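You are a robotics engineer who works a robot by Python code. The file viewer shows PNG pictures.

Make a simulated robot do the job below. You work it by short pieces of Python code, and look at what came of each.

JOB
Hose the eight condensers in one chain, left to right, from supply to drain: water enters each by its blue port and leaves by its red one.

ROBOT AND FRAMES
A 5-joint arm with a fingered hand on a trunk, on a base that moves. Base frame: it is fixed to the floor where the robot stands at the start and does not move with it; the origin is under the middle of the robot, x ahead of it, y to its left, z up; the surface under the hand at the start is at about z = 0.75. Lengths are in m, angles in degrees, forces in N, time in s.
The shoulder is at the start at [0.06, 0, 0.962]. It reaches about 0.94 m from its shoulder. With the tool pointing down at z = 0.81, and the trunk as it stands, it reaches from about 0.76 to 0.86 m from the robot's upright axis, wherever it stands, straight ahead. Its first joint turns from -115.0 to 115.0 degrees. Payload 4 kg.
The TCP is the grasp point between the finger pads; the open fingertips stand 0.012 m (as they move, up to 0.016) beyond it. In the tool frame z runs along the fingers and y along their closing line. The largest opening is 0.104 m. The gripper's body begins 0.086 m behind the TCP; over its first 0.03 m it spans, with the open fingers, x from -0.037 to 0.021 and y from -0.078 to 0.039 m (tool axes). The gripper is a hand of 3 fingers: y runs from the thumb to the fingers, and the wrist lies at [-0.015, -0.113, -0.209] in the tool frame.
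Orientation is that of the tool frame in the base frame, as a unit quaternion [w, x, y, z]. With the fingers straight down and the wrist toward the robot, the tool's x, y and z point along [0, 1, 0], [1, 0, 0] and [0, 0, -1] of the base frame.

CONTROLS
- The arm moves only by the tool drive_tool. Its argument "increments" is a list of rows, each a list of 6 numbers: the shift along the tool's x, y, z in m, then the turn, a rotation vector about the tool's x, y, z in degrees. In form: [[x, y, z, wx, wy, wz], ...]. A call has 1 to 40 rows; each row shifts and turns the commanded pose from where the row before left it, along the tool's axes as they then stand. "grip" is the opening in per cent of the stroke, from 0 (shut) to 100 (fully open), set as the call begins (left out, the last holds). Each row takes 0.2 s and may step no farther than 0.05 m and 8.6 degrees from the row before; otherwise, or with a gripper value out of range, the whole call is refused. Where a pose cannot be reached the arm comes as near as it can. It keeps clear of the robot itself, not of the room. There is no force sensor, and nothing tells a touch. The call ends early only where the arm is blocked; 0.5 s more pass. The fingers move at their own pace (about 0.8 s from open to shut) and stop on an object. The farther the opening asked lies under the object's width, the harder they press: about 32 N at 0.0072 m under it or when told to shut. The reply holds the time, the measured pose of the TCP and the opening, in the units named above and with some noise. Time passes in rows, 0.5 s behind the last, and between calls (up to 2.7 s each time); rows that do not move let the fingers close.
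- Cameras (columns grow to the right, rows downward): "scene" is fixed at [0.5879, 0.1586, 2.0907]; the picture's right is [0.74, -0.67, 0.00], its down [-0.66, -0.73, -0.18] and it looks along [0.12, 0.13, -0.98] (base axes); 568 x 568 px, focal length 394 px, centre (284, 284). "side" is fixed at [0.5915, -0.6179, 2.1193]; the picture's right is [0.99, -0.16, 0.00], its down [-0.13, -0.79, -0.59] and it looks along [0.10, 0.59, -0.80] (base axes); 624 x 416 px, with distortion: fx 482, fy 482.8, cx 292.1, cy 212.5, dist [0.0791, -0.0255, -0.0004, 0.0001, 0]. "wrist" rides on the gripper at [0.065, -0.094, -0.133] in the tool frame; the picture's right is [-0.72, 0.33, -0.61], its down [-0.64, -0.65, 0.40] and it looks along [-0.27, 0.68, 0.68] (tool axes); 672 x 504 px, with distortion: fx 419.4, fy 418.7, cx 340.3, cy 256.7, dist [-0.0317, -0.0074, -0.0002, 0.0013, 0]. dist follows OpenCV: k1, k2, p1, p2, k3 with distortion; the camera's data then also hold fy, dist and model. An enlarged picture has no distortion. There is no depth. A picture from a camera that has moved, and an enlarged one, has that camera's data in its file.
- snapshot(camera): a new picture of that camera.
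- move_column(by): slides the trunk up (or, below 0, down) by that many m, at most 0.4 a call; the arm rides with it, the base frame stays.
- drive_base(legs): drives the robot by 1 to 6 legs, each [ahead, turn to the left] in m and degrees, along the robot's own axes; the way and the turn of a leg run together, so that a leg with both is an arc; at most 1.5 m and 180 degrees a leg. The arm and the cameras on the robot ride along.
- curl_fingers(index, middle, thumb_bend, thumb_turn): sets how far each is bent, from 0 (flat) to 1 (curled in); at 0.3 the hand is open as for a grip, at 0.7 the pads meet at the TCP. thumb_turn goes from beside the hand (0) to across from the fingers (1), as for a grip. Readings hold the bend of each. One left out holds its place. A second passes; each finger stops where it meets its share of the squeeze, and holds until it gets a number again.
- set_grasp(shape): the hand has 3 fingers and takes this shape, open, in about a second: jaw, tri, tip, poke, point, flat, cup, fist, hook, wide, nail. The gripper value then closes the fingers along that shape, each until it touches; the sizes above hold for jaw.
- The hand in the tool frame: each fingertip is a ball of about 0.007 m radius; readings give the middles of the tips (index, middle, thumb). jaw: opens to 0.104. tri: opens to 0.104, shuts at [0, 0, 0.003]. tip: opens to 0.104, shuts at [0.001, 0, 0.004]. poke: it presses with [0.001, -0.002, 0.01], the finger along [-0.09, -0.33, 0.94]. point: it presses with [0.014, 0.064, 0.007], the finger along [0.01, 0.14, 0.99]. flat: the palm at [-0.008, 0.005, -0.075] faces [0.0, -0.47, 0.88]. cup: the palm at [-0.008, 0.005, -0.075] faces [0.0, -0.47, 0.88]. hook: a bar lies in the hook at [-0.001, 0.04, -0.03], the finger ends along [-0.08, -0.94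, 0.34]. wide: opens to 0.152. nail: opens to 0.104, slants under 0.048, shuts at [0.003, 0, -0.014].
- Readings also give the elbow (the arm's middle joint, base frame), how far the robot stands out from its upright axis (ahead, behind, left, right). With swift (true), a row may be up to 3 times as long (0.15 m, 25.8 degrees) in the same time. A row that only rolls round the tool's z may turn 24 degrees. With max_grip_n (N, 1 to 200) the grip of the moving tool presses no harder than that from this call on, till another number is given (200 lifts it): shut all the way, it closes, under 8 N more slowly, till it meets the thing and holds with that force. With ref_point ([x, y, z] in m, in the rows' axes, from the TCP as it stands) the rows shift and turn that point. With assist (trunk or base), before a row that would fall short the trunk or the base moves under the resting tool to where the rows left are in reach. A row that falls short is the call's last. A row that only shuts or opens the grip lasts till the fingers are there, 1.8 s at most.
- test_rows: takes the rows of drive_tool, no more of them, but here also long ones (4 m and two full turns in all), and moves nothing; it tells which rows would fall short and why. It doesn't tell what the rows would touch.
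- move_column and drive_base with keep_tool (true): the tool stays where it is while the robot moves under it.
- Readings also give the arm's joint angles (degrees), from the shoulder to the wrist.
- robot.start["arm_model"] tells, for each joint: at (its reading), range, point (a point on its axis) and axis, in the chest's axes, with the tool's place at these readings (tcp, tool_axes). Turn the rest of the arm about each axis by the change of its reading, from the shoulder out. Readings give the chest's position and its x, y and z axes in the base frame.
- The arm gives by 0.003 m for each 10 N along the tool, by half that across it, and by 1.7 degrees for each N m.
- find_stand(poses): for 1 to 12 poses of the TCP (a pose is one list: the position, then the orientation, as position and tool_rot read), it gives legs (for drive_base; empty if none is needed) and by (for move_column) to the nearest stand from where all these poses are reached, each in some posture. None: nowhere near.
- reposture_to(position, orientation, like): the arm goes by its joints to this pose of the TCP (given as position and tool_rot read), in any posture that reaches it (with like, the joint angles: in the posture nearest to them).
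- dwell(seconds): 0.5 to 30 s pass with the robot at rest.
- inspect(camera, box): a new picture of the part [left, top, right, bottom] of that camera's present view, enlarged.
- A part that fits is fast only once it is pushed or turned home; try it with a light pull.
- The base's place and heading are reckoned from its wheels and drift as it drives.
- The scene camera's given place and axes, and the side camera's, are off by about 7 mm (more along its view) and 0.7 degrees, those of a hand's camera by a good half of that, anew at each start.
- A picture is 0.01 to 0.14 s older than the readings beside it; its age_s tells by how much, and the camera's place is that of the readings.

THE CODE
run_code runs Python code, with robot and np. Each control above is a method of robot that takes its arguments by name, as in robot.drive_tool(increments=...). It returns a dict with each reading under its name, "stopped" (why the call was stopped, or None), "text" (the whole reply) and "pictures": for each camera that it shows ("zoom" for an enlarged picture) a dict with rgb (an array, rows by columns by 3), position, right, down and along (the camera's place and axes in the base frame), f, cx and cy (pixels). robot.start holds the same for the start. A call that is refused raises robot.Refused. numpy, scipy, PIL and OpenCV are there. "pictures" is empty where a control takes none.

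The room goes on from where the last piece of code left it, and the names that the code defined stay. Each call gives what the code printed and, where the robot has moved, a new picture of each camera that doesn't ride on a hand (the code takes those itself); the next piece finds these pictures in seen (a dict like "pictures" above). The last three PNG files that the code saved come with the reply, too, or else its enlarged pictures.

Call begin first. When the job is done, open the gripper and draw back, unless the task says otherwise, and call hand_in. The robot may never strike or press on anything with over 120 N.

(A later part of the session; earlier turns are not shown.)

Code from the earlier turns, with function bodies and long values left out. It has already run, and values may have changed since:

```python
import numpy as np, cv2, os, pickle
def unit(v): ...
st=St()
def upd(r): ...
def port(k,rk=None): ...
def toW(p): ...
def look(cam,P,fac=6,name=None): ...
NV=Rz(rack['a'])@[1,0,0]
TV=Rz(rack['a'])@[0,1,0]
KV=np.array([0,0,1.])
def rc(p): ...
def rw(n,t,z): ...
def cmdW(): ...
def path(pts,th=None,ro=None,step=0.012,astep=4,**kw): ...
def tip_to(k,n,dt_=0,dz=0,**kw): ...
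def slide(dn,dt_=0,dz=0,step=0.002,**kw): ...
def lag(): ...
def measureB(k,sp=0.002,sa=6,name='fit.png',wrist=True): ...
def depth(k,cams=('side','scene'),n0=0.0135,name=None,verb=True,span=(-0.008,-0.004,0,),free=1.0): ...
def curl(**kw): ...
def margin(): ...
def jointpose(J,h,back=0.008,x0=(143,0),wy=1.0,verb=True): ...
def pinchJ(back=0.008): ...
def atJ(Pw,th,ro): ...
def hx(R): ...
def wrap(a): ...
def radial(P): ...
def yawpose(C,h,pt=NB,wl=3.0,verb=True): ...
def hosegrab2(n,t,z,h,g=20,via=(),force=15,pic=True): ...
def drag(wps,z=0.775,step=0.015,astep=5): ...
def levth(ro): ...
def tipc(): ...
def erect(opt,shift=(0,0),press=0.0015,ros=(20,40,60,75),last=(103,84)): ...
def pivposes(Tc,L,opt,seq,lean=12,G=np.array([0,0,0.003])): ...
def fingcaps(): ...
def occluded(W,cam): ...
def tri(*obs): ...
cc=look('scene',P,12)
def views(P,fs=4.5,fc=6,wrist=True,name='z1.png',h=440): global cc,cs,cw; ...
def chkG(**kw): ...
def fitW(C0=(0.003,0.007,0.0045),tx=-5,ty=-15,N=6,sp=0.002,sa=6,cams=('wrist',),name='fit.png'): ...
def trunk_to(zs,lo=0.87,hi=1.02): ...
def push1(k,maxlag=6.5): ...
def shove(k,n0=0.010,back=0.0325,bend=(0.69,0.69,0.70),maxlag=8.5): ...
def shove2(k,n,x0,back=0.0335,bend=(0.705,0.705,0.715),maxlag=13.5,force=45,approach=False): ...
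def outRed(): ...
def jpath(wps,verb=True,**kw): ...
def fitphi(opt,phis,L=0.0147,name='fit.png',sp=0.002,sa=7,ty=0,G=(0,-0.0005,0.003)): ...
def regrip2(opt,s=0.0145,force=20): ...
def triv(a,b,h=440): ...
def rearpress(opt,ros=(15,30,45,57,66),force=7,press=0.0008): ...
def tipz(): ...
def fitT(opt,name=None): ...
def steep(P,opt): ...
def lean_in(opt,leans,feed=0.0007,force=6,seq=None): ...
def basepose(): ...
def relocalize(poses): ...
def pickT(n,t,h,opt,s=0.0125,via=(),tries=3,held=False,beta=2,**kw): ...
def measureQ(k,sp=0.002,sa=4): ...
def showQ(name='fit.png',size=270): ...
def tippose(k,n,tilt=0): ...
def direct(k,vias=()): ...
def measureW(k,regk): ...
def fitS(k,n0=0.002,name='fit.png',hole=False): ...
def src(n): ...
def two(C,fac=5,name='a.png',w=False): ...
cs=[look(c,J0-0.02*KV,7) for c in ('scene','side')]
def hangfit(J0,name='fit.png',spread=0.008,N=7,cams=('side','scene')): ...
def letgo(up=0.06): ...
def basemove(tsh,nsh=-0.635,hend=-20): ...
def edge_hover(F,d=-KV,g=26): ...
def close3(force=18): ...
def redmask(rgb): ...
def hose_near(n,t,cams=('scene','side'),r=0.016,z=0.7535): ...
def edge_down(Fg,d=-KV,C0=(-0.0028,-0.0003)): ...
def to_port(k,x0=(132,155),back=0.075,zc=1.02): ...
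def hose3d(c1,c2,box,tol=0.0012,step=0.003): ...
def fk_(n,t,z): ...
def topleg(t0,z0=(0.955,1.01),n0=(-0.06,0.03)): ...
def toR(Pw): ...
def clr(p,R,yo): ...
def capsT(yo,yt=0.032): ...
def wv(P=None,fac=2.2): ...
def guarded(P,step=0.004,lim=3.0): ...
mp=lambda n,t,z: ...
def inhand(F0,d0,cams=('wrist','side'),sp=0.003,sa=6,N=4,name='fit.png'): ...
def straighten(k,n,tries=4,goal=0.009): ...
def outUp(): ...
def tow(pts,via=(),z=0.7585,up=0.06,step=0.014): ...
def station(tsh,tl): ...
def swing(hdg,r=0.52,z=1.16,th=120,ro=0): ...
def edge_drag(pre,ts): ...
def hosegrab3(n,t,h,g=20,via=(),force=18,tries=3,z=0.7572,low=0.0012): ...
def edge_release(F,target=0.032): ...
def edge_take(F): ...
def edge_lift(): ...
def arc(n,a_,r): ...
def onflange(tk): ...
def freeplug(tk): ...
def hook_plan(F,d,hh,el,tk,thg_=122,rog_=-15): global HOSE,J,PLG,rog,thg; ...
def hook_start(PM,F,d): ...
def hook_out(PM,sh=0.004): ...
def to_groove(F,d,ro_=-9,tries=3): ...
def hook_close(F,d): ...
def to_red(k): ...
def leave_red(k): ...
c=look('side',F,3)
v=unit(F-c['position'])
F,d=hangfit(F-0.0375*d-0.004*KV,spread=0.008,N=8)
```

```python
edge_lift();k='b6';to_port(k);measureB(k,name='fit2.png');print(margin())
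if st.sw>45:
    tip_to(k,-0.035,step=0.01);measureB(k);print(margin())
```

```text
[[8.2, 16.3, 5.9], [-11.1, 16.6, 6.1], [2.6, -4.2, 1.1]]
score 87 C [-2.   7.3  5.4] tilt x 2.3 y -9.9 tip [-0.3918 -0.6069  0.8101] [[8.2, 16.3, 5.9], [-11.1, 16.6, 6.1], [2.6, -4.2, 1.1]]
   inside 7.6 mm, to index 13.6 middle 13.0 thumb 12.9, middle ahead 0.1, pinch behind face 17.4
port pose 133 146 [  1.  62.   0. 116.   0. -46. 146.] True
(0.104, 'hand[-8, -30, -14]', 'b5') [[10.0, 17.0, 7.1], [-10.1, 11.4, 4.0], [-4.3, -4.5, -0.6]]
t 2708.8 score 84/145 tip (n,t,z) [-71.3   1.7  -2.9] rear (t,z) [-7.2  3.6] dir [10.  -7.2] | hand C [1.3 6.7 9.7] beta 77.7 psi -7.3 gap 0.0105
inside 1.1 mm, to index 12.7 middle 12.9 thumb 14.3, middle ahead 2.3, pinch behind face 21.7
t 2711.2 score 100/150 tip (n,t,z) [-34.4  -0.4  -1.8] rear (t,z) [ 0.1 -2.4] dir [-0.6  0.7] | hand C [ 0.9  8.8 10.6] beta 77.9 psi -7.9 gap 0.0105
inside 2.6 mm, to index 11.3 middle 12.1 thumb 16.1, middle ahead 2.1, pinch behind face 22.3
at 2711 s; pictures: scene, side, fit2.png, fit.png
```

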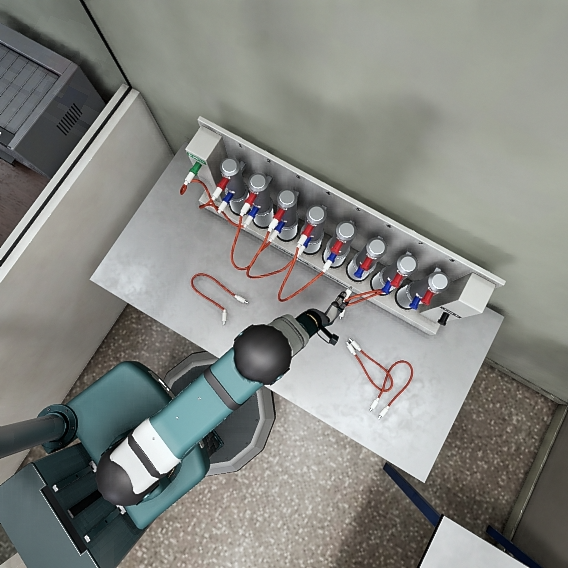

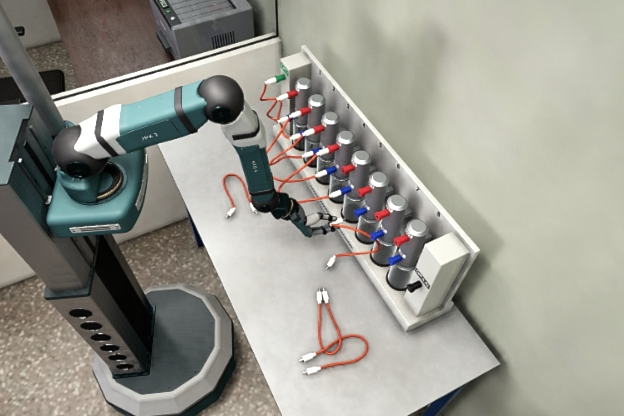

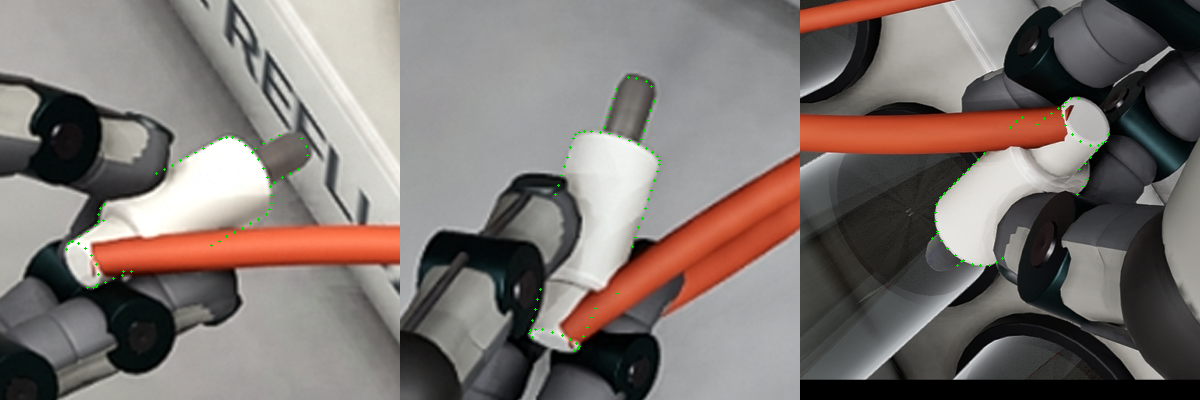

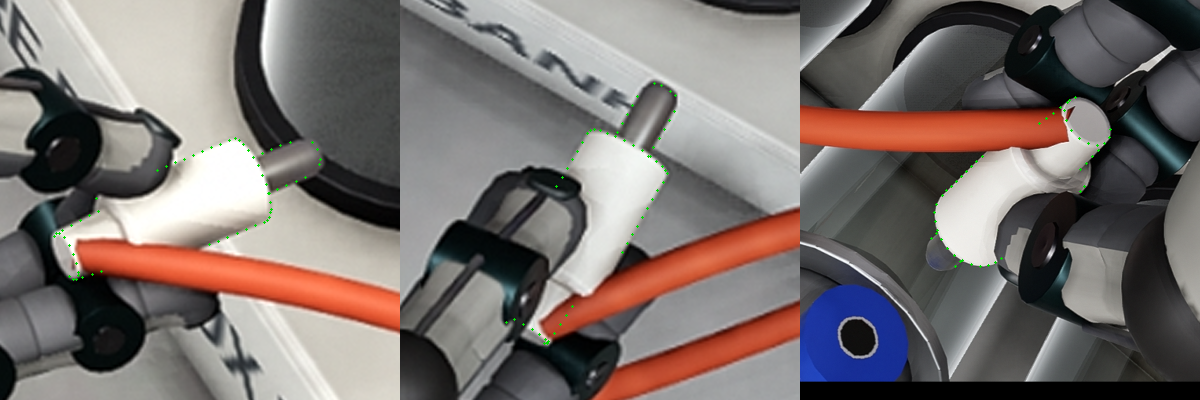

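```python
n=push1(k);print(n)
if 0.002<n<0.0085: n=straighten(k,n,tries=3)
print(n,(st.tips*1e3).round(1).tolist());two(port(k)-0.03*NV-0.04*TV-0.03*KV,4.5)
```

```text
t 2712.6 score 90/142 tip (n,t,z) [-4.4  1.1 -1. ] rear (t,z) [0.9 0.1] dir [ 0.2 -1.2] | hand C [-0.   9.1 10. ] beta 78.3 psi -6.7 gap 0.0106
t 2717.0 score 87/144 tip (n,t,z) [ 4.4 -0.1  0.5] rear (t,z) [-1.4  1.3] dir [ 1.4 -1. ] | hand C [1.  9.  9.1] beta 77.3 psi -7.1 gap 0.011
   lag [ 0.5 -0.4 -2. ] [-0.5 -0.1 -0. ]
   8.3 [-1.2 -0.3 -3.1]   8.6 [-2.8  0.1 -2.2]
  depth b6 score 69 tip (n,t,z) [ 8.7 -0.4  0.7] rear (t,z) [-0.2  0. ] dir [-0.2  0.8] lag [-2.8  0.1 -2.2] [-0.7 -0.3 -0. ]
0.008565812773831089
0.008565812773831089 [[10.0, 17.0, 7.1], [-11.8, 11.5, 3.7], [-4.6, -3.0, 0.2]]
at 2720 s; pictures: scene, side, fit.png, a.png
```

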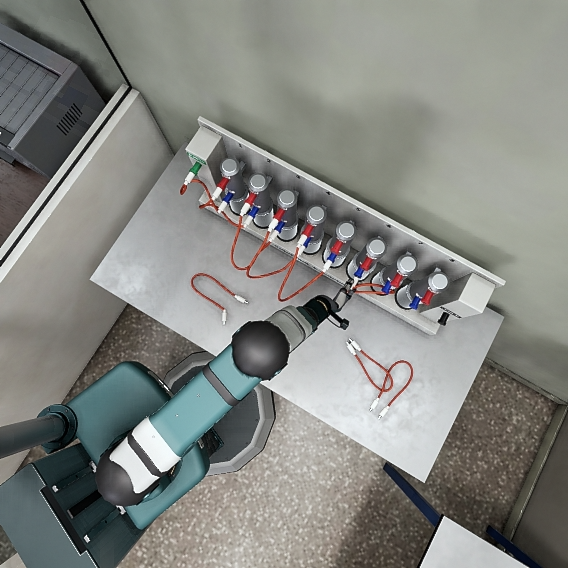

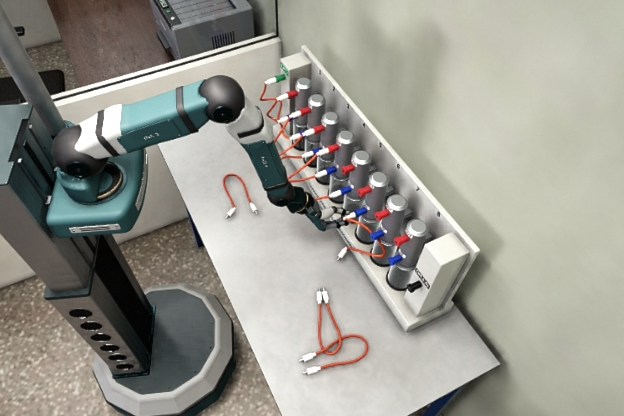

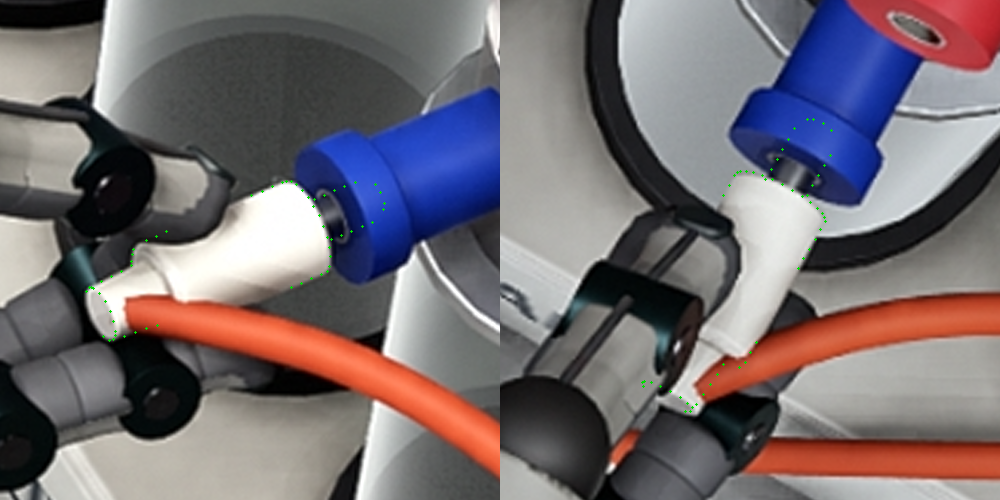

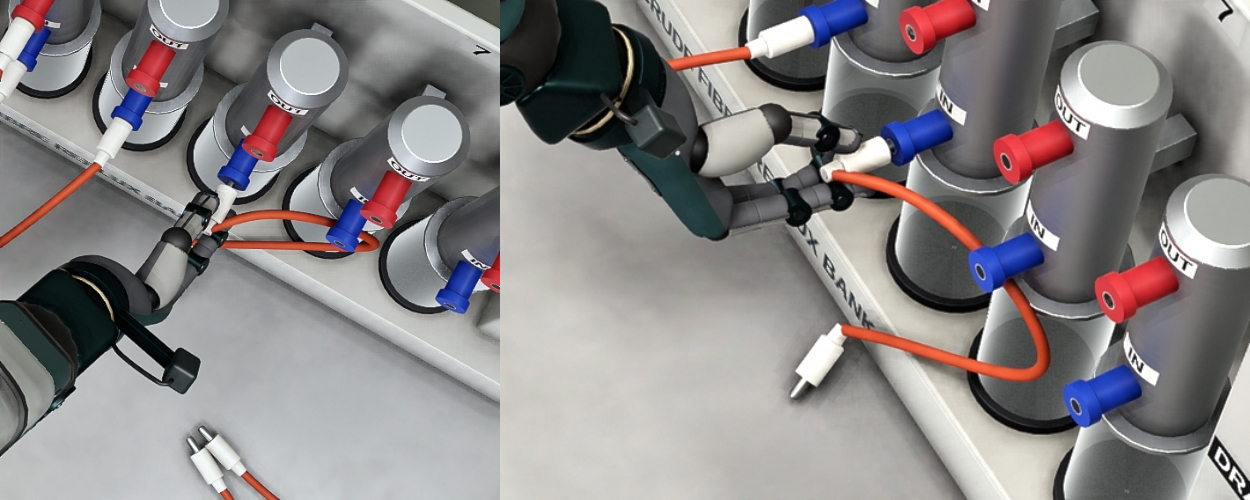

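```python
curl(index=.59,middle=.59,thumb_bend=.59);n=depth(k,n0=n,span=(0,))
n=shove2(k,n,(st.cth,st.cro));print(n)
views(rw(-0.02,-0.60,0.90))
```

```text
curl {'index': 0.59, 'middle': 0.59, 'thumb_bend': 0.59} [0.54, 0.59, 0.58, 1.0] [[5.8, 26.2, 5.9], [-11.8, 21.5, 4.4], [-6.2, -22.2, 1.9]] gap 0.0355 None
  depth b6 score 125 tip (n,t,z) [ 8.7  0.1 -0.4] rear (t,z) [-1.3 -0.4] dir [ 1.5 -0. ] lag [ 1.6 -1.4 -2.7] [-0.3 -0.2 -0. ]
   curl {'index': 0.705, 'middle': 0.705, 'thumb_bend': 0.715} [0.64, 0.71, 0.71, 1.0] [[6.5, 11.3, 4.8], [-11.4, 6.0, 3.3], [-1.9, -5.3, 1.7]] gap 0.0048 None
   lag [ 0.9 -0.8 -1.1] [ 0.3  0.5 -0.4]
   8.3 [-1.8 -0.5 -0.5]   8.6 [-4.3 -0.3 -0.8]   9.4 [-5.6  2.4 -0.5]   9.8 [-7.3  2.3 -0.2]   13.9 [-5.5  2.4 -1.3]   13.8 [-7.   2.3 -0.5][[6.7, 11.4, 5.0], [-10.8, 6.7, 4.3], [2.0, -8.1, 3.8]]
   curl {'index': 0.56, 'middle': 0.56, 'thumb_bend': 0.56} [0.56, 0.56, 0.56, 0.99] [[6.2, 25.0, 3.7], [-11.4, 24.7, 4.1], [2.7, -26.3, 3.3]] gap 0.0369 None
  depth b6 score 126 tip (n,t,z) [14.1 -0.2  0.7] rear (t,z) [-1.3 -0.8] dir [1.2 1.7] lag [ 0.3 -0.4 -0.8] [-0.6 -0.4  0.1]
0.014065181422084098
at 2733 s; pictures: scene, side, fit2.png, fit.png, z1.png
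```

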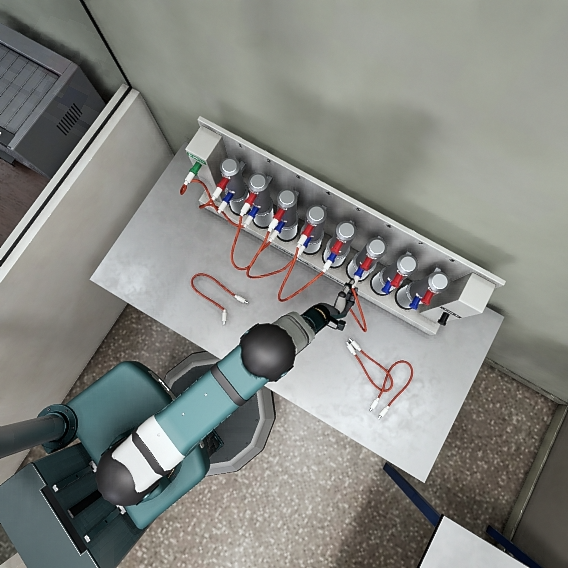

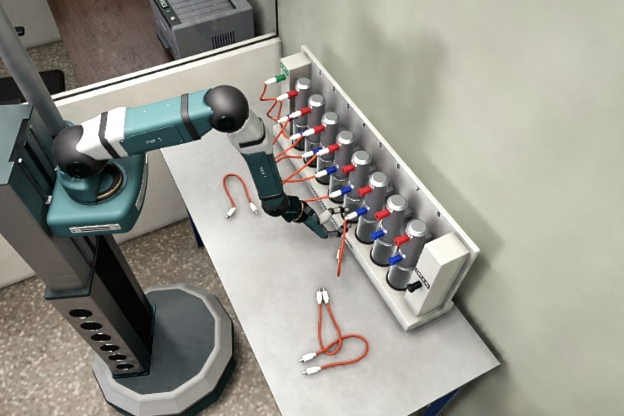

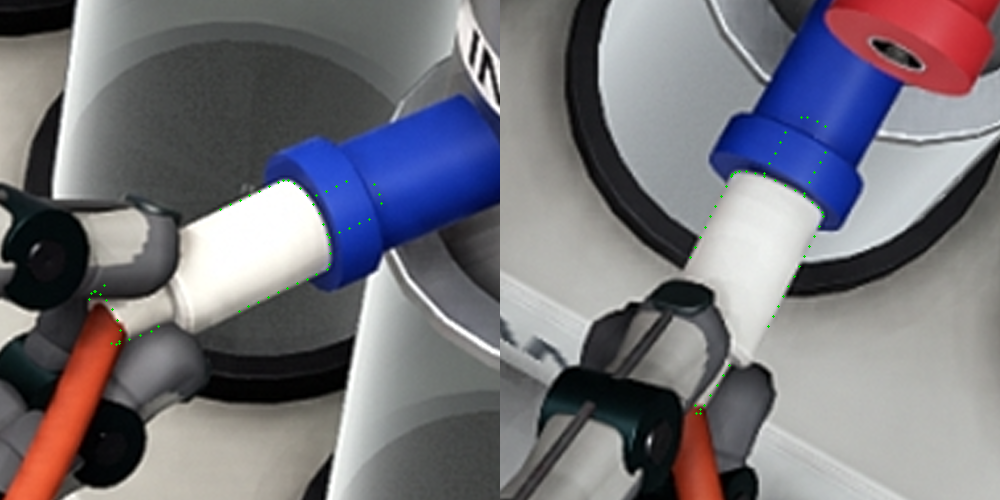

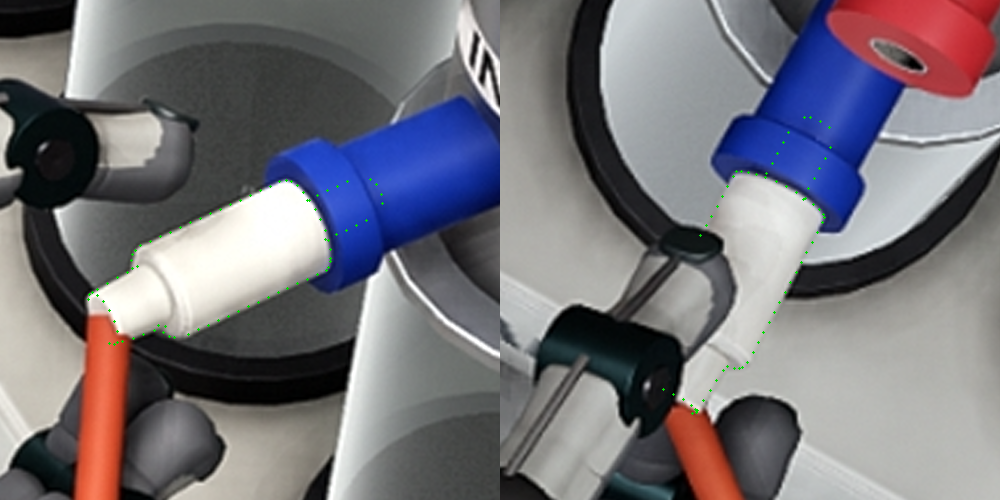

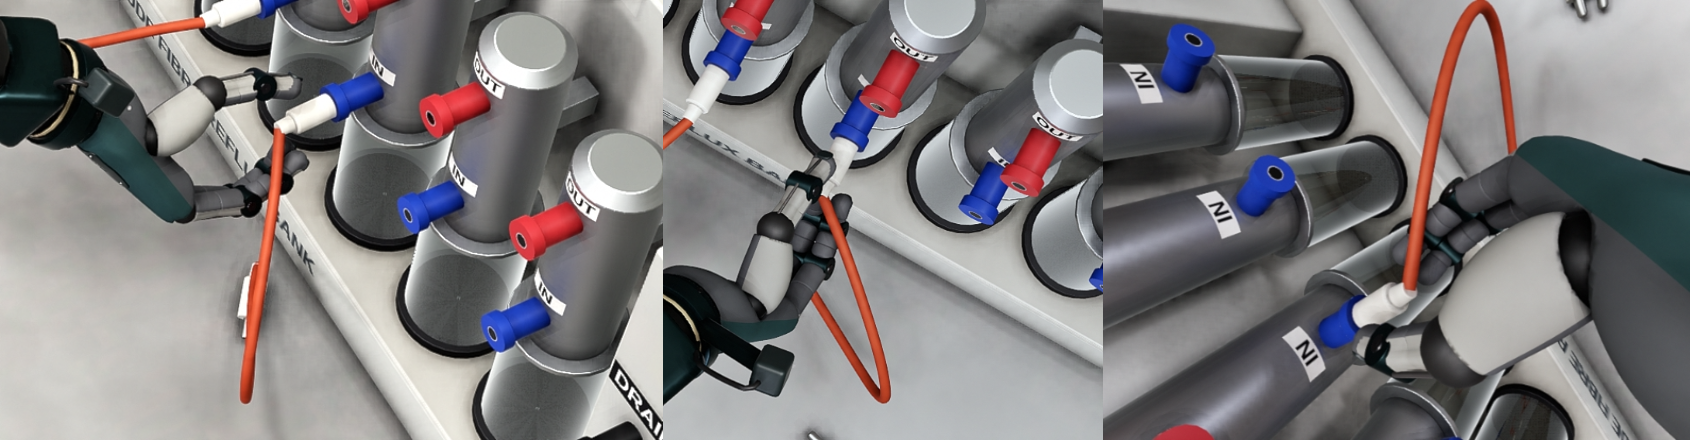

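```python
import linecache
ks=sorted([int(x[4:]) for x in linecache.cache if x.startswith('code') and x[4:].isdigit()])
hit=[i for i in ks if 'onflange(tk)' in ''.join(linecache.cache['code%d'%i][2])];print(hit)
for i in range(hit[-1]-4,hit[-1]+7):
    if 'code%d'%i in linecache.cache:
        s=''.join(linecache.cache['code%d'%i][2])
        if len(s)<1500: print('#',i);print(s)
```

```text
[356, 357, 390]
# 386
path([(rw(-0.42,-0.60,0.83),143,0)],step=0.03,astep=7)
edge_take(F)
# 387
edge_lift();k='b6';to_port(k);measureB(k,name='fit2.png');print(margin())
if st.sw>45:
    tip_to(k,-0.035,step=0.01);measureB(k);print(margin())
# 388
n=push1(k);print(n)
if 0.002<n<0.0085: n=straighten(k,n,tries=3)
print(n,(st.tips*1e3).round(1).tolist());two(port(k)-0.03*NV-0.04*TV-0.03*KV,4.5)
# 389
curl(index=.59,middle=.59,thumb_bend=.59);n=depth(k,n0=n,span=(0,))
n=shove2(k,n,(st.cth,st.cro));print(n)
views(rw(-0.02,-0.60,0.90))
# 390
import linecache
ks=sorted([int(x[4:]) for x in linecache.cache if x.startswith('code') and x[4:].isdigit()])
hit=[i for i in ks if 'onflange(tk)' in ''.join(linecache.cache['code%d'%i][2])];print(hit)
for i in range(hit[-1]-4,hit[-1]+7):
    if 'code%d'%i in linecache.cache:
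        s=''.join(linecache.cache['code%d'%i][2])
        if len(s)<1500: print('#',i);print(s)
at 2733 s; pictures: none, as the robot has not moved
```

```python
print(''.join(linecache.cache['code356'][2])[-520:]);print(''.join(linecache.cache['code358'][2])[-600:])
Gf=np.array([0.012,0.036,-0.012]);th,ro=120,163;tk=rc(port(k))[1]
m0=st.margin;st.margin=-0.02
try:
    p0=toW(st.cp);path([p0-0.012*NV+0.012*TV-0.004*KV],step=0.006,grip=90,max_grip_n=15)
    path([(fk_(-0.045,tk+0.022,0.895),th,ro)],step=0.008,astep=3)
finally: st.margin=m0
upd(robot.dwell(seconds=1.5))
views(rw(-0.06,tk-0.03,0.84),fs=5,fc=6,wrist=True)
def legpts(tk):
    Q=hose3d(cs,cc,((-0.14,0.0),(tk-0.11,tk+0.03),(0.86,0.955)),step=0.002);r=np.linalg.norm(Q-[-0.0375,tk,0.9506],axis=1)
    for a in (0.03,0.05,0.07,0.09): s=Q[abs(r-a)<0.002];print(a,len(s),*((s.mean(0).round(4),s.std(0).round(4)) if len(s) else ()))
legpts(tk)
```

```text
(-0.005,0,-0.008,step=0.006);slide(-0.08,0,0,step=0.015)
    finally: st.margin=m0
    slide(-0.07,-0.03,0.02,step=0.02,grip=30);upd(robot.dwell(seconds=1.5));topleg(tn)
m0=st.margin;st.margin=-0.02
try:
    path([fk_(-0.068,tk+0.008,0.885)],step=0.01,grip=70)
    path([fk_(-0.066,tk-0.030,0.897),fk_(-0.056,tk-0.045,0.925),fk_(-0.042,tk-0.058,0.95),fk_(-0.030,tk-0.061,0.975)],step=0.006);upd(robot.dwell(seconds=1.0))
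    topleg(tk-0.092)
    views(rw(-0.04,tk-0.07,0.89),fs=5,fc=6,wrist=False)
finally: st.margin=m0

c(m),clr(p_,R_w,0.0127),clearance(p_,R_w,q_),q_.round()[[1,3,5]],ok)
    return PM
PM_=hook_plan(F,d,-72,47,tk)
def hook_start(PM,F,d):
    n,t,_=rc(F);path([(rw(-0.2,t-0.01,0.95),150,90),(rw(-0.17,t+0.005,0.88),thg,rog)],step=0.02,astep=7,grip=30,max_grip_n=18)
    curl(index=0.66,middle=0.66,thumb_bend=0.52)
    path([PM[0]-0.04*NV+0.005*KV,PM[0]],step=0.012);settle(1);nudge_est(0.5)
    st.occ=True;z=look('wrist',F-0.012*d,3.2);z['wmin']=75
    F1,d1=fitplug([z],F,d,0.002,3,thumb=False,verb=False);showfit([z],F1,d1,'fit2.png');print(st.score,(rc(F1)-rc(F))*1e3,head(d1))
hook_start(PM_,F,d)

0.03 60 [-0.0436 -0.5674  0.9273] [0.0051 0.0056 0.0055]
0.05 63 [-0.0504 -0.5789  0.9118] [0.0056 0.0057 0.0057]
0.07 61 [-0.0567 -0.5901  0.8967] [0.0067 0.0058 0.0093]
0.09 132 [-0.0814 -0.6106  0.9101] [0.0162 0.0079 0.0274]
at 2737 s; pictures: scene, side, z1.png
```

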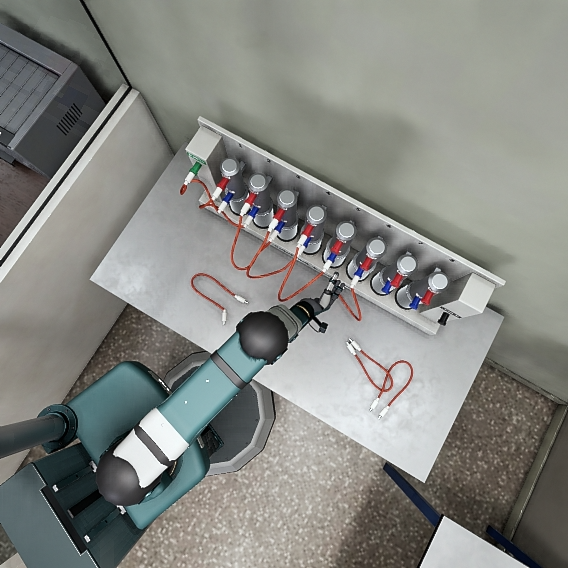

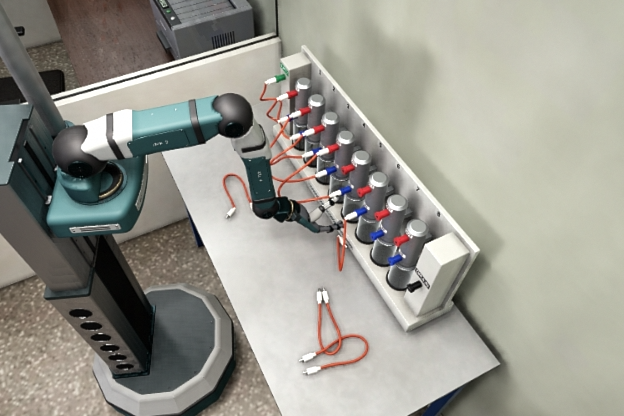

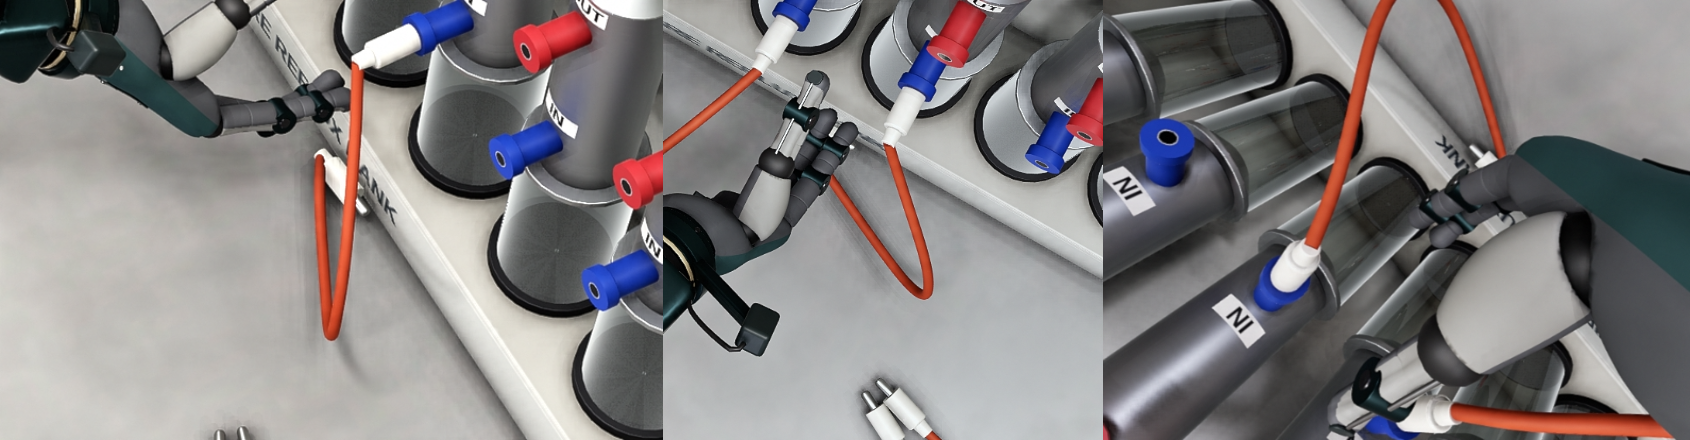

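```python
def fork(tk,n1):
    m0=st.margin;st.margin=-0.02
    try:
        path([fk_(n1-0.002,tk+0.008,0.885)],step=0.01,grip=70)
        path([fk_(n1,tk-0.029,0.897),fk_(0.6*n1-0.0165,tk-0.045,0.925),fk_(-0.041,tk-0.058,0.95),fk_(-0.030,tk-0.061,0.975)],step=0.006);upd(robot.dwell(seconds=1.0))
        q=topleg(tk-0.092)
        views(rw(-0.04,tk-0.07,0.89),fs=5,fc=6,wrist=False)
    finally: st.margin=m0
    return q
q=fork(tk,-0.055)
```

```text
top leg 436 [-0.0274 -0.6438  0.9818] [0.0036 0.0008 0.0094]
at 2744 s; pictures: scene, side, z1.png
```

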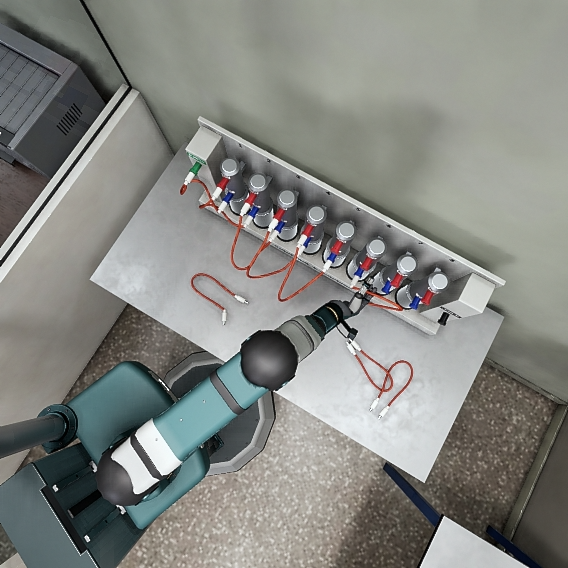

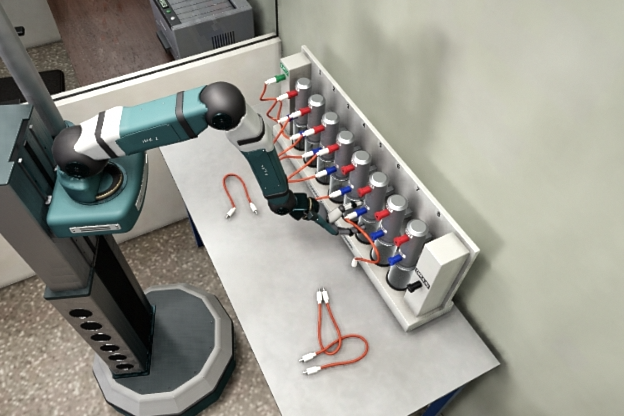

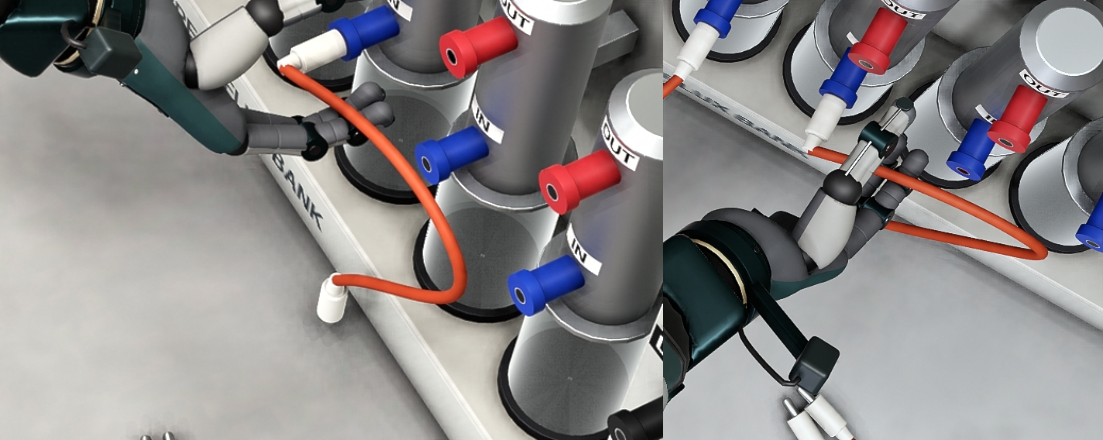

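```python
m0=st.margin;st.margin=-0.02
try: slide(0.018,0,0,step=0.005)
finally: st.margin=m0
onflange(tk)
F,d=freeplug(tk);views(rw(-0.03,tk-0.07,0.87),fs=5,fc=6,wrist=False)
```

```text
top leg 296 [ 0.0023 -0.6438  0.9826] [0.0034 0.0008 0.0064]
top leg 289 [ 0.0041 -0.6438  0.9857] [0.0028 0.0008 0.0058]
top leg 512 [-0.008  -0.6438  0.9821] [0.0128 0.0008 0.0184]
top leg 523 [-0.009  -0.6438  0.9827] [0.0134 0.0008 0.0187]
top leg 515 [-0.0087 -0.6438  0.9824] [0.0134 0.0008 0.0187]
score 156 F [-0.0084 -0.6039  0.7644] J [-0.0091 -0.6038  0.8019] (np.float64(-11.5), np.float64(-88.9))
0.012 heading -73 el 47
0.022 heading -73 el 49
0.035 heading -73 el 49
at 2759 s; pictures: scene, side, fit.png, z1.png
```

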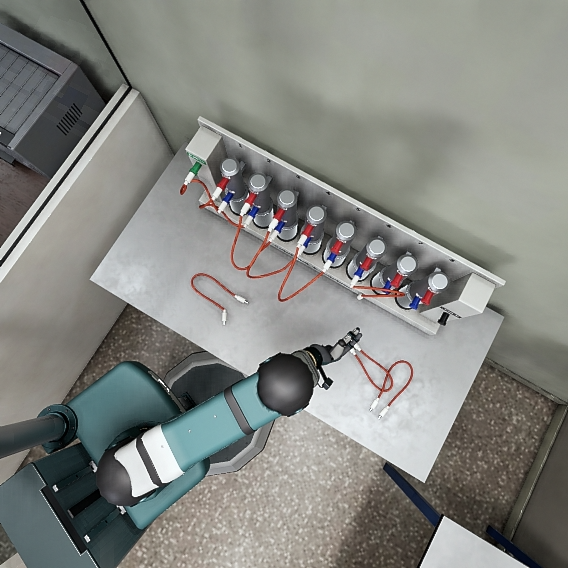

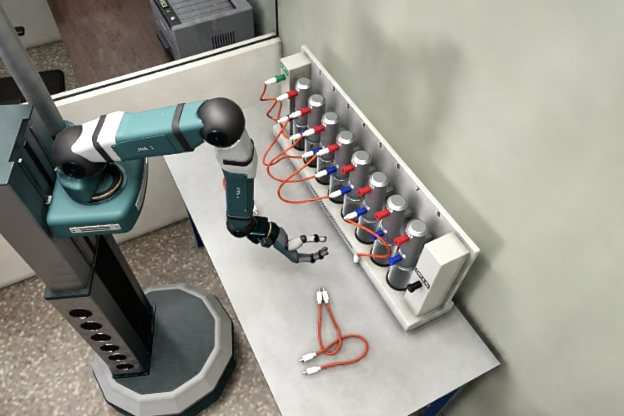

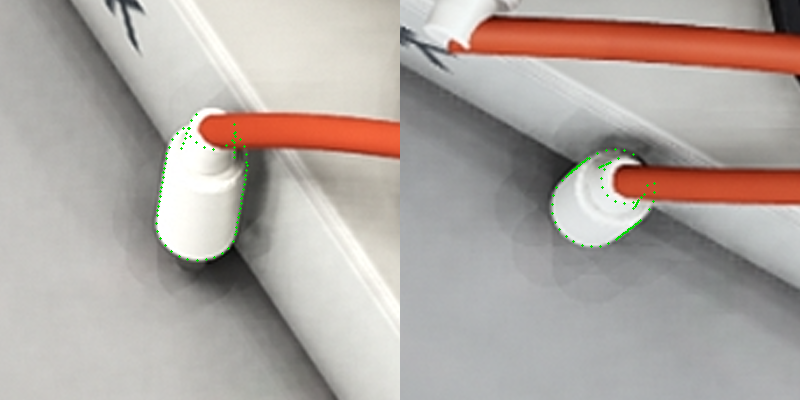

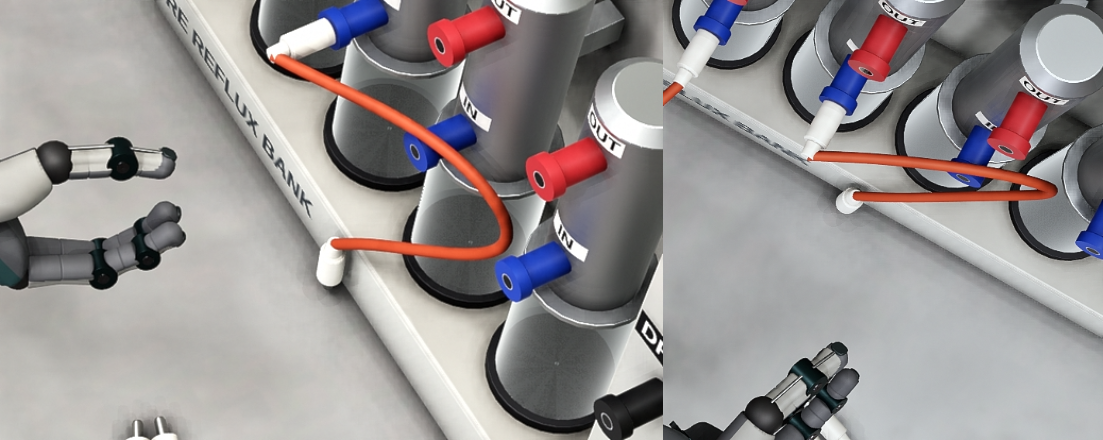

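```python
PM_=hook_plan(F,d,-73,48,tk)
hook_start(PM_,F,d)
```

```text
[-0.0524 -0.5788  0.8295] [27.3 31.6 46.6] (0.0256, 'hand[-2, 36, -90]', 'b6') [ 82.  90. -50.] True
[ 0.0047 -0.5922  0.8215] [ 7.5 14.3 16.7] (0.0125, 'hand[-2, 2, -120]', 'b6') [ 87.  75. -40.] True
[ 0.0086 -0.6088  0.8175] [ 9.7  5.3 13.3] (0.0138, 'hand[12, 38, -68]', 'condenser') [ 88.  72. -38.] True
[-0.021  -0.6179  0.8175] [16.5  2.4  4.5] (0.0287, 'hand[0, 14, -112]', 'b6') [ 87.  78. -42.] True
[-0.0235 -0.6169  0.8009] [11.2 -1.5 -2.2] (0.0426, 'hand[0, 14, -112]', 'b6') [ 89.  75. -43.] True
   curl {'index': 0.66, 'middle': 0.66, 'thumb_bend': 0.52} [0.66, 0.66, 0.55, 1.0] [[5.5, 13.5, 4.7], [-11.6, 11.9, 4.1], [-1.0, -31.3, 3.2]] gap 0.0292 None
86.06988162902309 [-0.0076  0.2872 -0.7144] (np.float64(-16.4), np.float64(-88.5))
at 2769 s; pictures: scene, side, fit2.png
```

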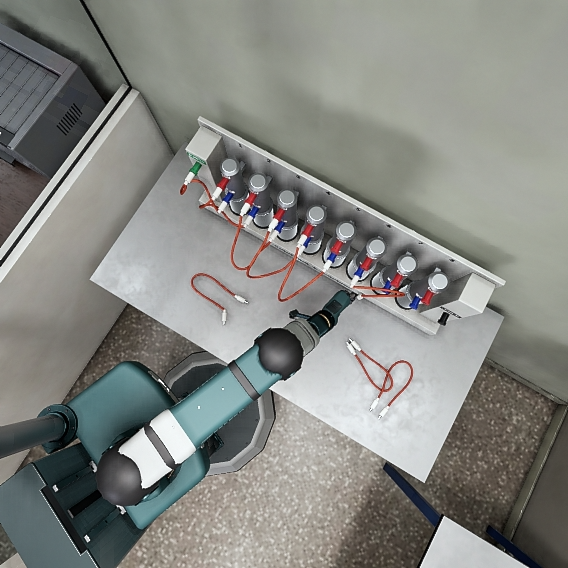

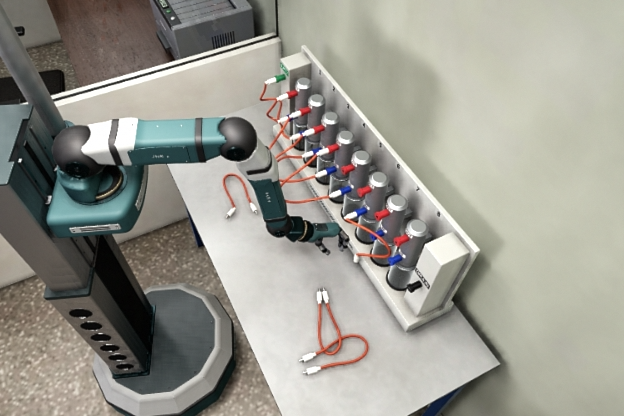

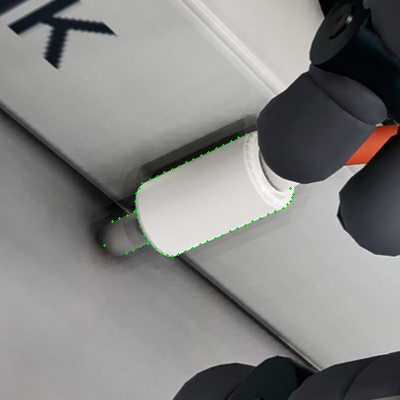

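```python
if hook_out(PM_):
    p,R=cmdW();J1=p+R@np.array([-0.003,0.003,-0.001]);d0=unit(-KV+0.15*NV);F,d=inhand(J1+0.0375*d0,d0,sp=0.004,sa=10,N=8)
```

```text
True [-0.6 -2.   1.4]
score 146 F [-0.037  -0.6146  0.764 ] [-129.3  -89.2] C [-7.8 -7.1 18.7] J [-12.2   0.2  -1. ] tilt [ 11.9 -20. ]
at 2780 s; pictures: scene, side, a.png, fit.png
```

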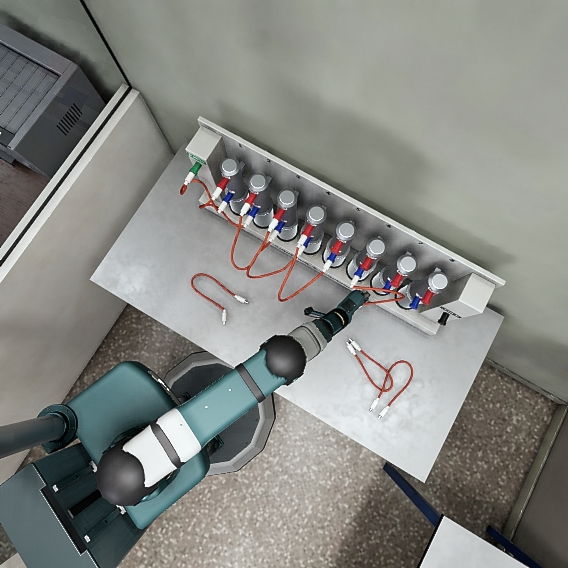

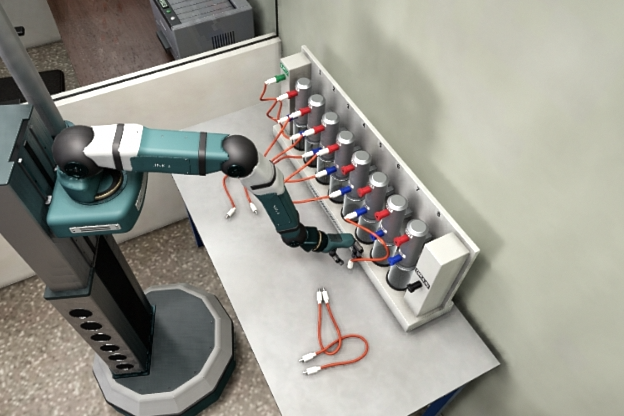

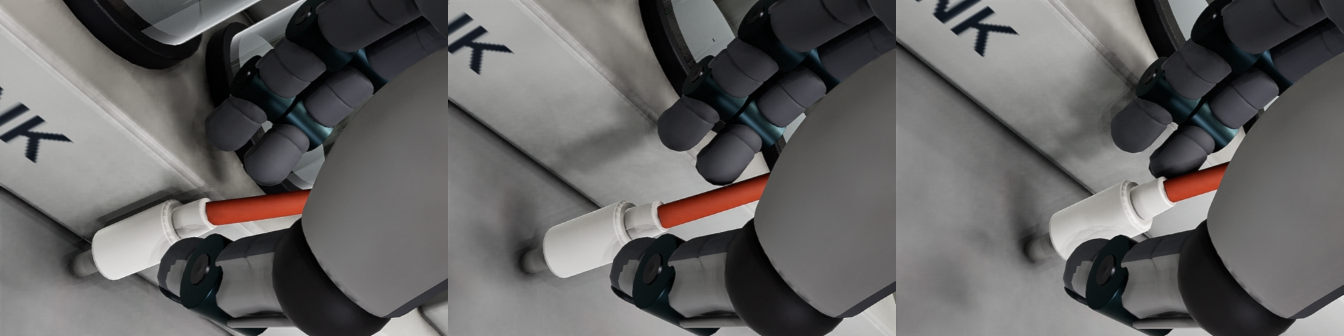

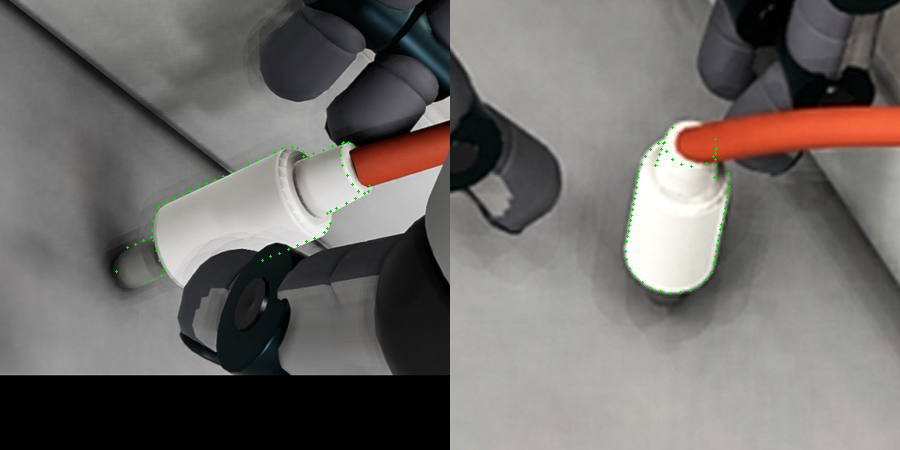

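```python
F,d=to_groove(F,d);print(lag()[0]);p,R=cmdW();print([rc(p+R@x) for x in st.tips])
Jt=st.Ft-0.0375*st.dt
if abs(Jt[0]+0.0035)<0.003: F,d=hook_close(F,d)
```

```text
score 144 F [-0.0397 -0.622   0.7643] [ -5.9 -89.7] C [-7.5 -7.8 18.7] J [-10.4  -0.4  -1.3] tilt [  7.7 -20.2]
score 178 F [-0.0379 -0.6215  0.7639] [ 65.1 -85. ] C [ 0.7 -6.6 18.9] J [-4.   0.7 -0.8] tilt [ 12.6 -19.8]
[-0.3 -0.2  0. ]
[array([-0.0239, -0.6197,  0.8001]), array([-0.0306, -0.6359,  0.8017]), array([-0.0656, -0.6133,  0.786 ])]
score 185 F [-0.0376 -0.6198  0.7642] [-126.9  -86.1] C [ 0.1 -1.8  1.9] J [ -1.3   6.2 -18. ] tilt [  3.9 -21.7]
score 173 F [-0.0398 -0.6174  0.7639] [-156.6  -84.6] C [-1.3 -1.5  2.8] J [ -2.7   7.5 -16.7] tilt [  3.9 -24.5]
   curl {'thumb_bend': 0.73} [0.6, 0.62, 0.71, 1.0] [[5.6, 17.0, 5.7], [-10.6, 15.6, 5.4], [2.5, -5.0, 3.1]] gap 0.0073 None
score 77 F [-0.0328 -0.6205  0.7671] [-59.2 -86.1] C [-1.8  6.8  2.5] J [ -3.7  13.2 -17.9] tilt [  5.2 -17.6]
inside 5.6 mm, to index 13.0 middle 12.8 thumb 11.7, middle ahead -3.3, pinch behind face 13.4 [-1.  -0.4 -0.1]
at 2790 s; pictures: scene, side, fit2.png, fit.png
```

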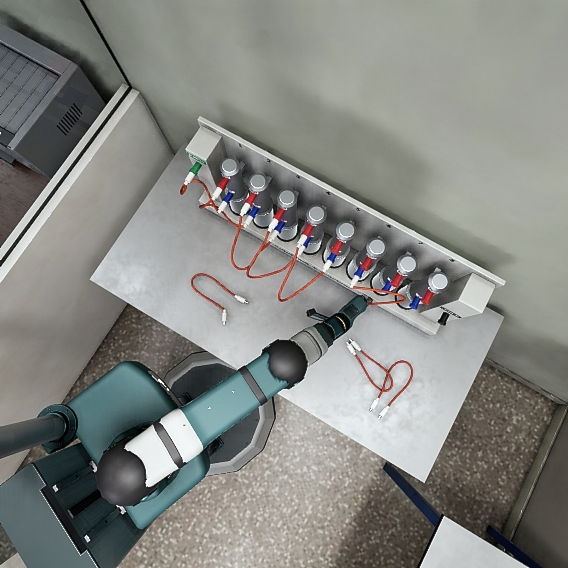

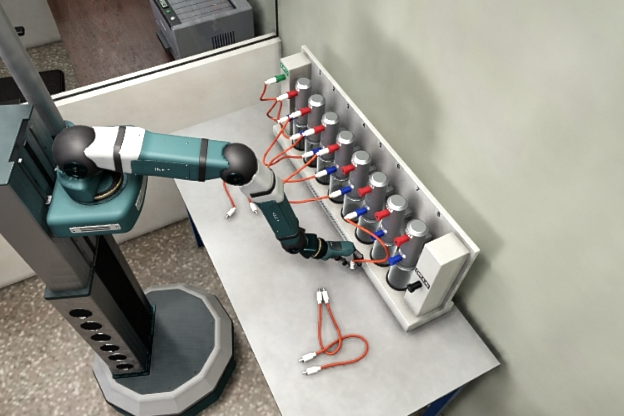

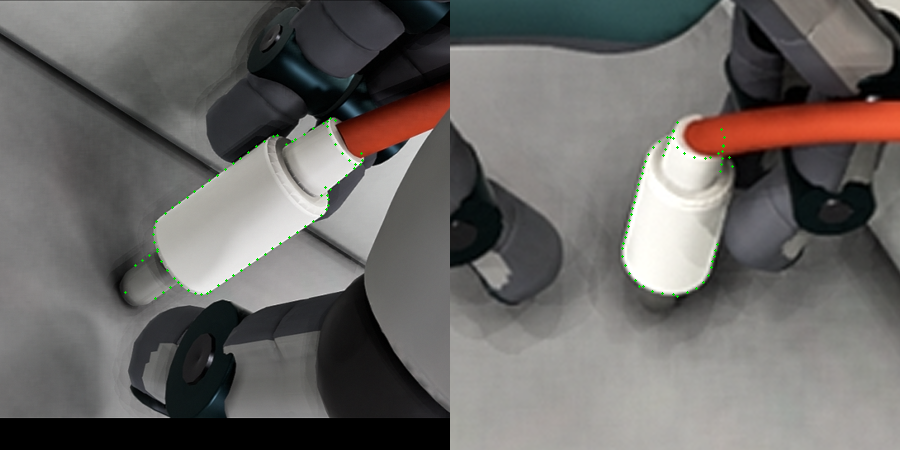

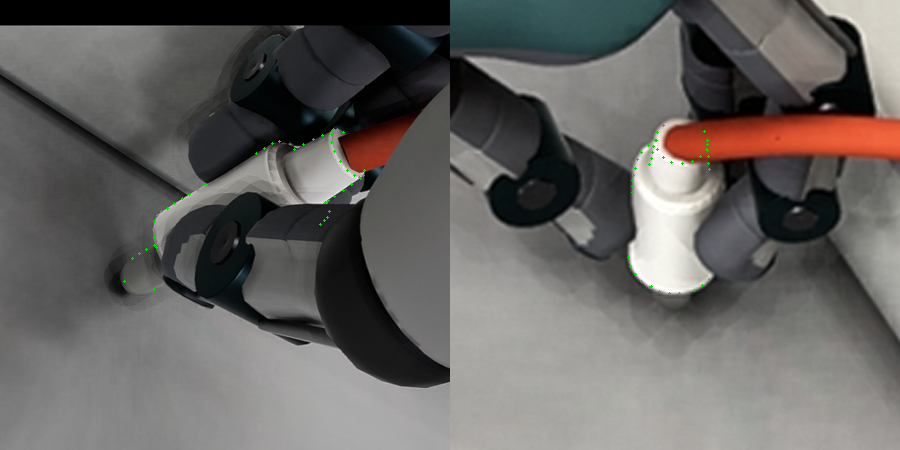

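```python
k='r5';to_red(k)
n=push1(k,maxlag=4.5);print(n)
if 0.003<n<0.0085: n=straighten(k,n,tries=3)
print(n,(st.tips*1e3).round(1).tolist());two(port(k)-0.04*NV-0.04*KV-0.04*TV,fac=4.5)
```

```text
144 159 [ -9.  39.   0. 126.   0. -21. 159.] True [-0.1012 -0.4601  1.058 ]
[[6.2, 14.6, 5.0], [-11.7, 16.7, 4.1], [-1.6, -5.9, 2.4]]
t 2803.5 score 75/107 tip (n,t,z) [-67.5   1.7  -3. ] rear (t,z) [1.3 2.1] dir [ 0.5 -5.7] | hand C [-3.   5.4  5.4] beta 77.4 psi -12.1 gap 0.0064
inside 5.5 mm, to index 12.9 middle 13.7 thumb 11.8, middle ahead -3.1, pinch behind face 16.3
138.26428222026394 160.56896235659062
t 2805.5 score 76/119 tip (n,t,z) [-25.2  -0.3  -2.1] rear (t,z) [-1.  -0.9] dir [ 0.7 -1.3] | hand C [-2.6  6.9  5.5] beta 78.7 psi -11.0 gap 0.0064
inside 5.7 mm, to index 11.6 middle 12.9 thumb 13.2, middle ahead -2.6, pinch behind face 16.3
t 2806.7 score 83/122 tip (n,t,z) [-4.3  0.5 -0.6] rear (t,z) [0.  0.4] dir [ 0.5 -1. ] | hand C [-2.8  6.9  5.3] beta 79.7 psi -10.1 gap 0.0064
t 2808.3 score 75/112 tip (n,t,z) [ 3.1  0.1 -0.4] rear (t,z) [-0.9  0.7] dir [ 1.1 -1.3] | hand C [-2.8  7.7  3. ] beta 80.0 psi -9.9 gap 0.0063
   lag [ 0.3  0.6 -3.1] [-0.6 -0.1  0. ]
   7.4 [-1.9  0.2 -2.4]   8.4 [-3.9  0.2 -1.7]   8.9 [-5.5  0.2 -2.6]
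  depth r5 score 44 tip (n,t,z) [ 8.9  0.2 -0.2] rear (t,z) [-0.1  0.1] dir [ 0.3 -0.4] lag [-5.5  0.2 -2.6] [-1.   0.   0.4]
0.008903969004662053
0.008903969004662053 [[6.2, 15.2, 5.5], [-10.8, 18.1, 5.0], [-1.7, -3.9, 1.2]]
at 2812 s; pictures: scene, side, fit2.png, fit.png, a.png
```

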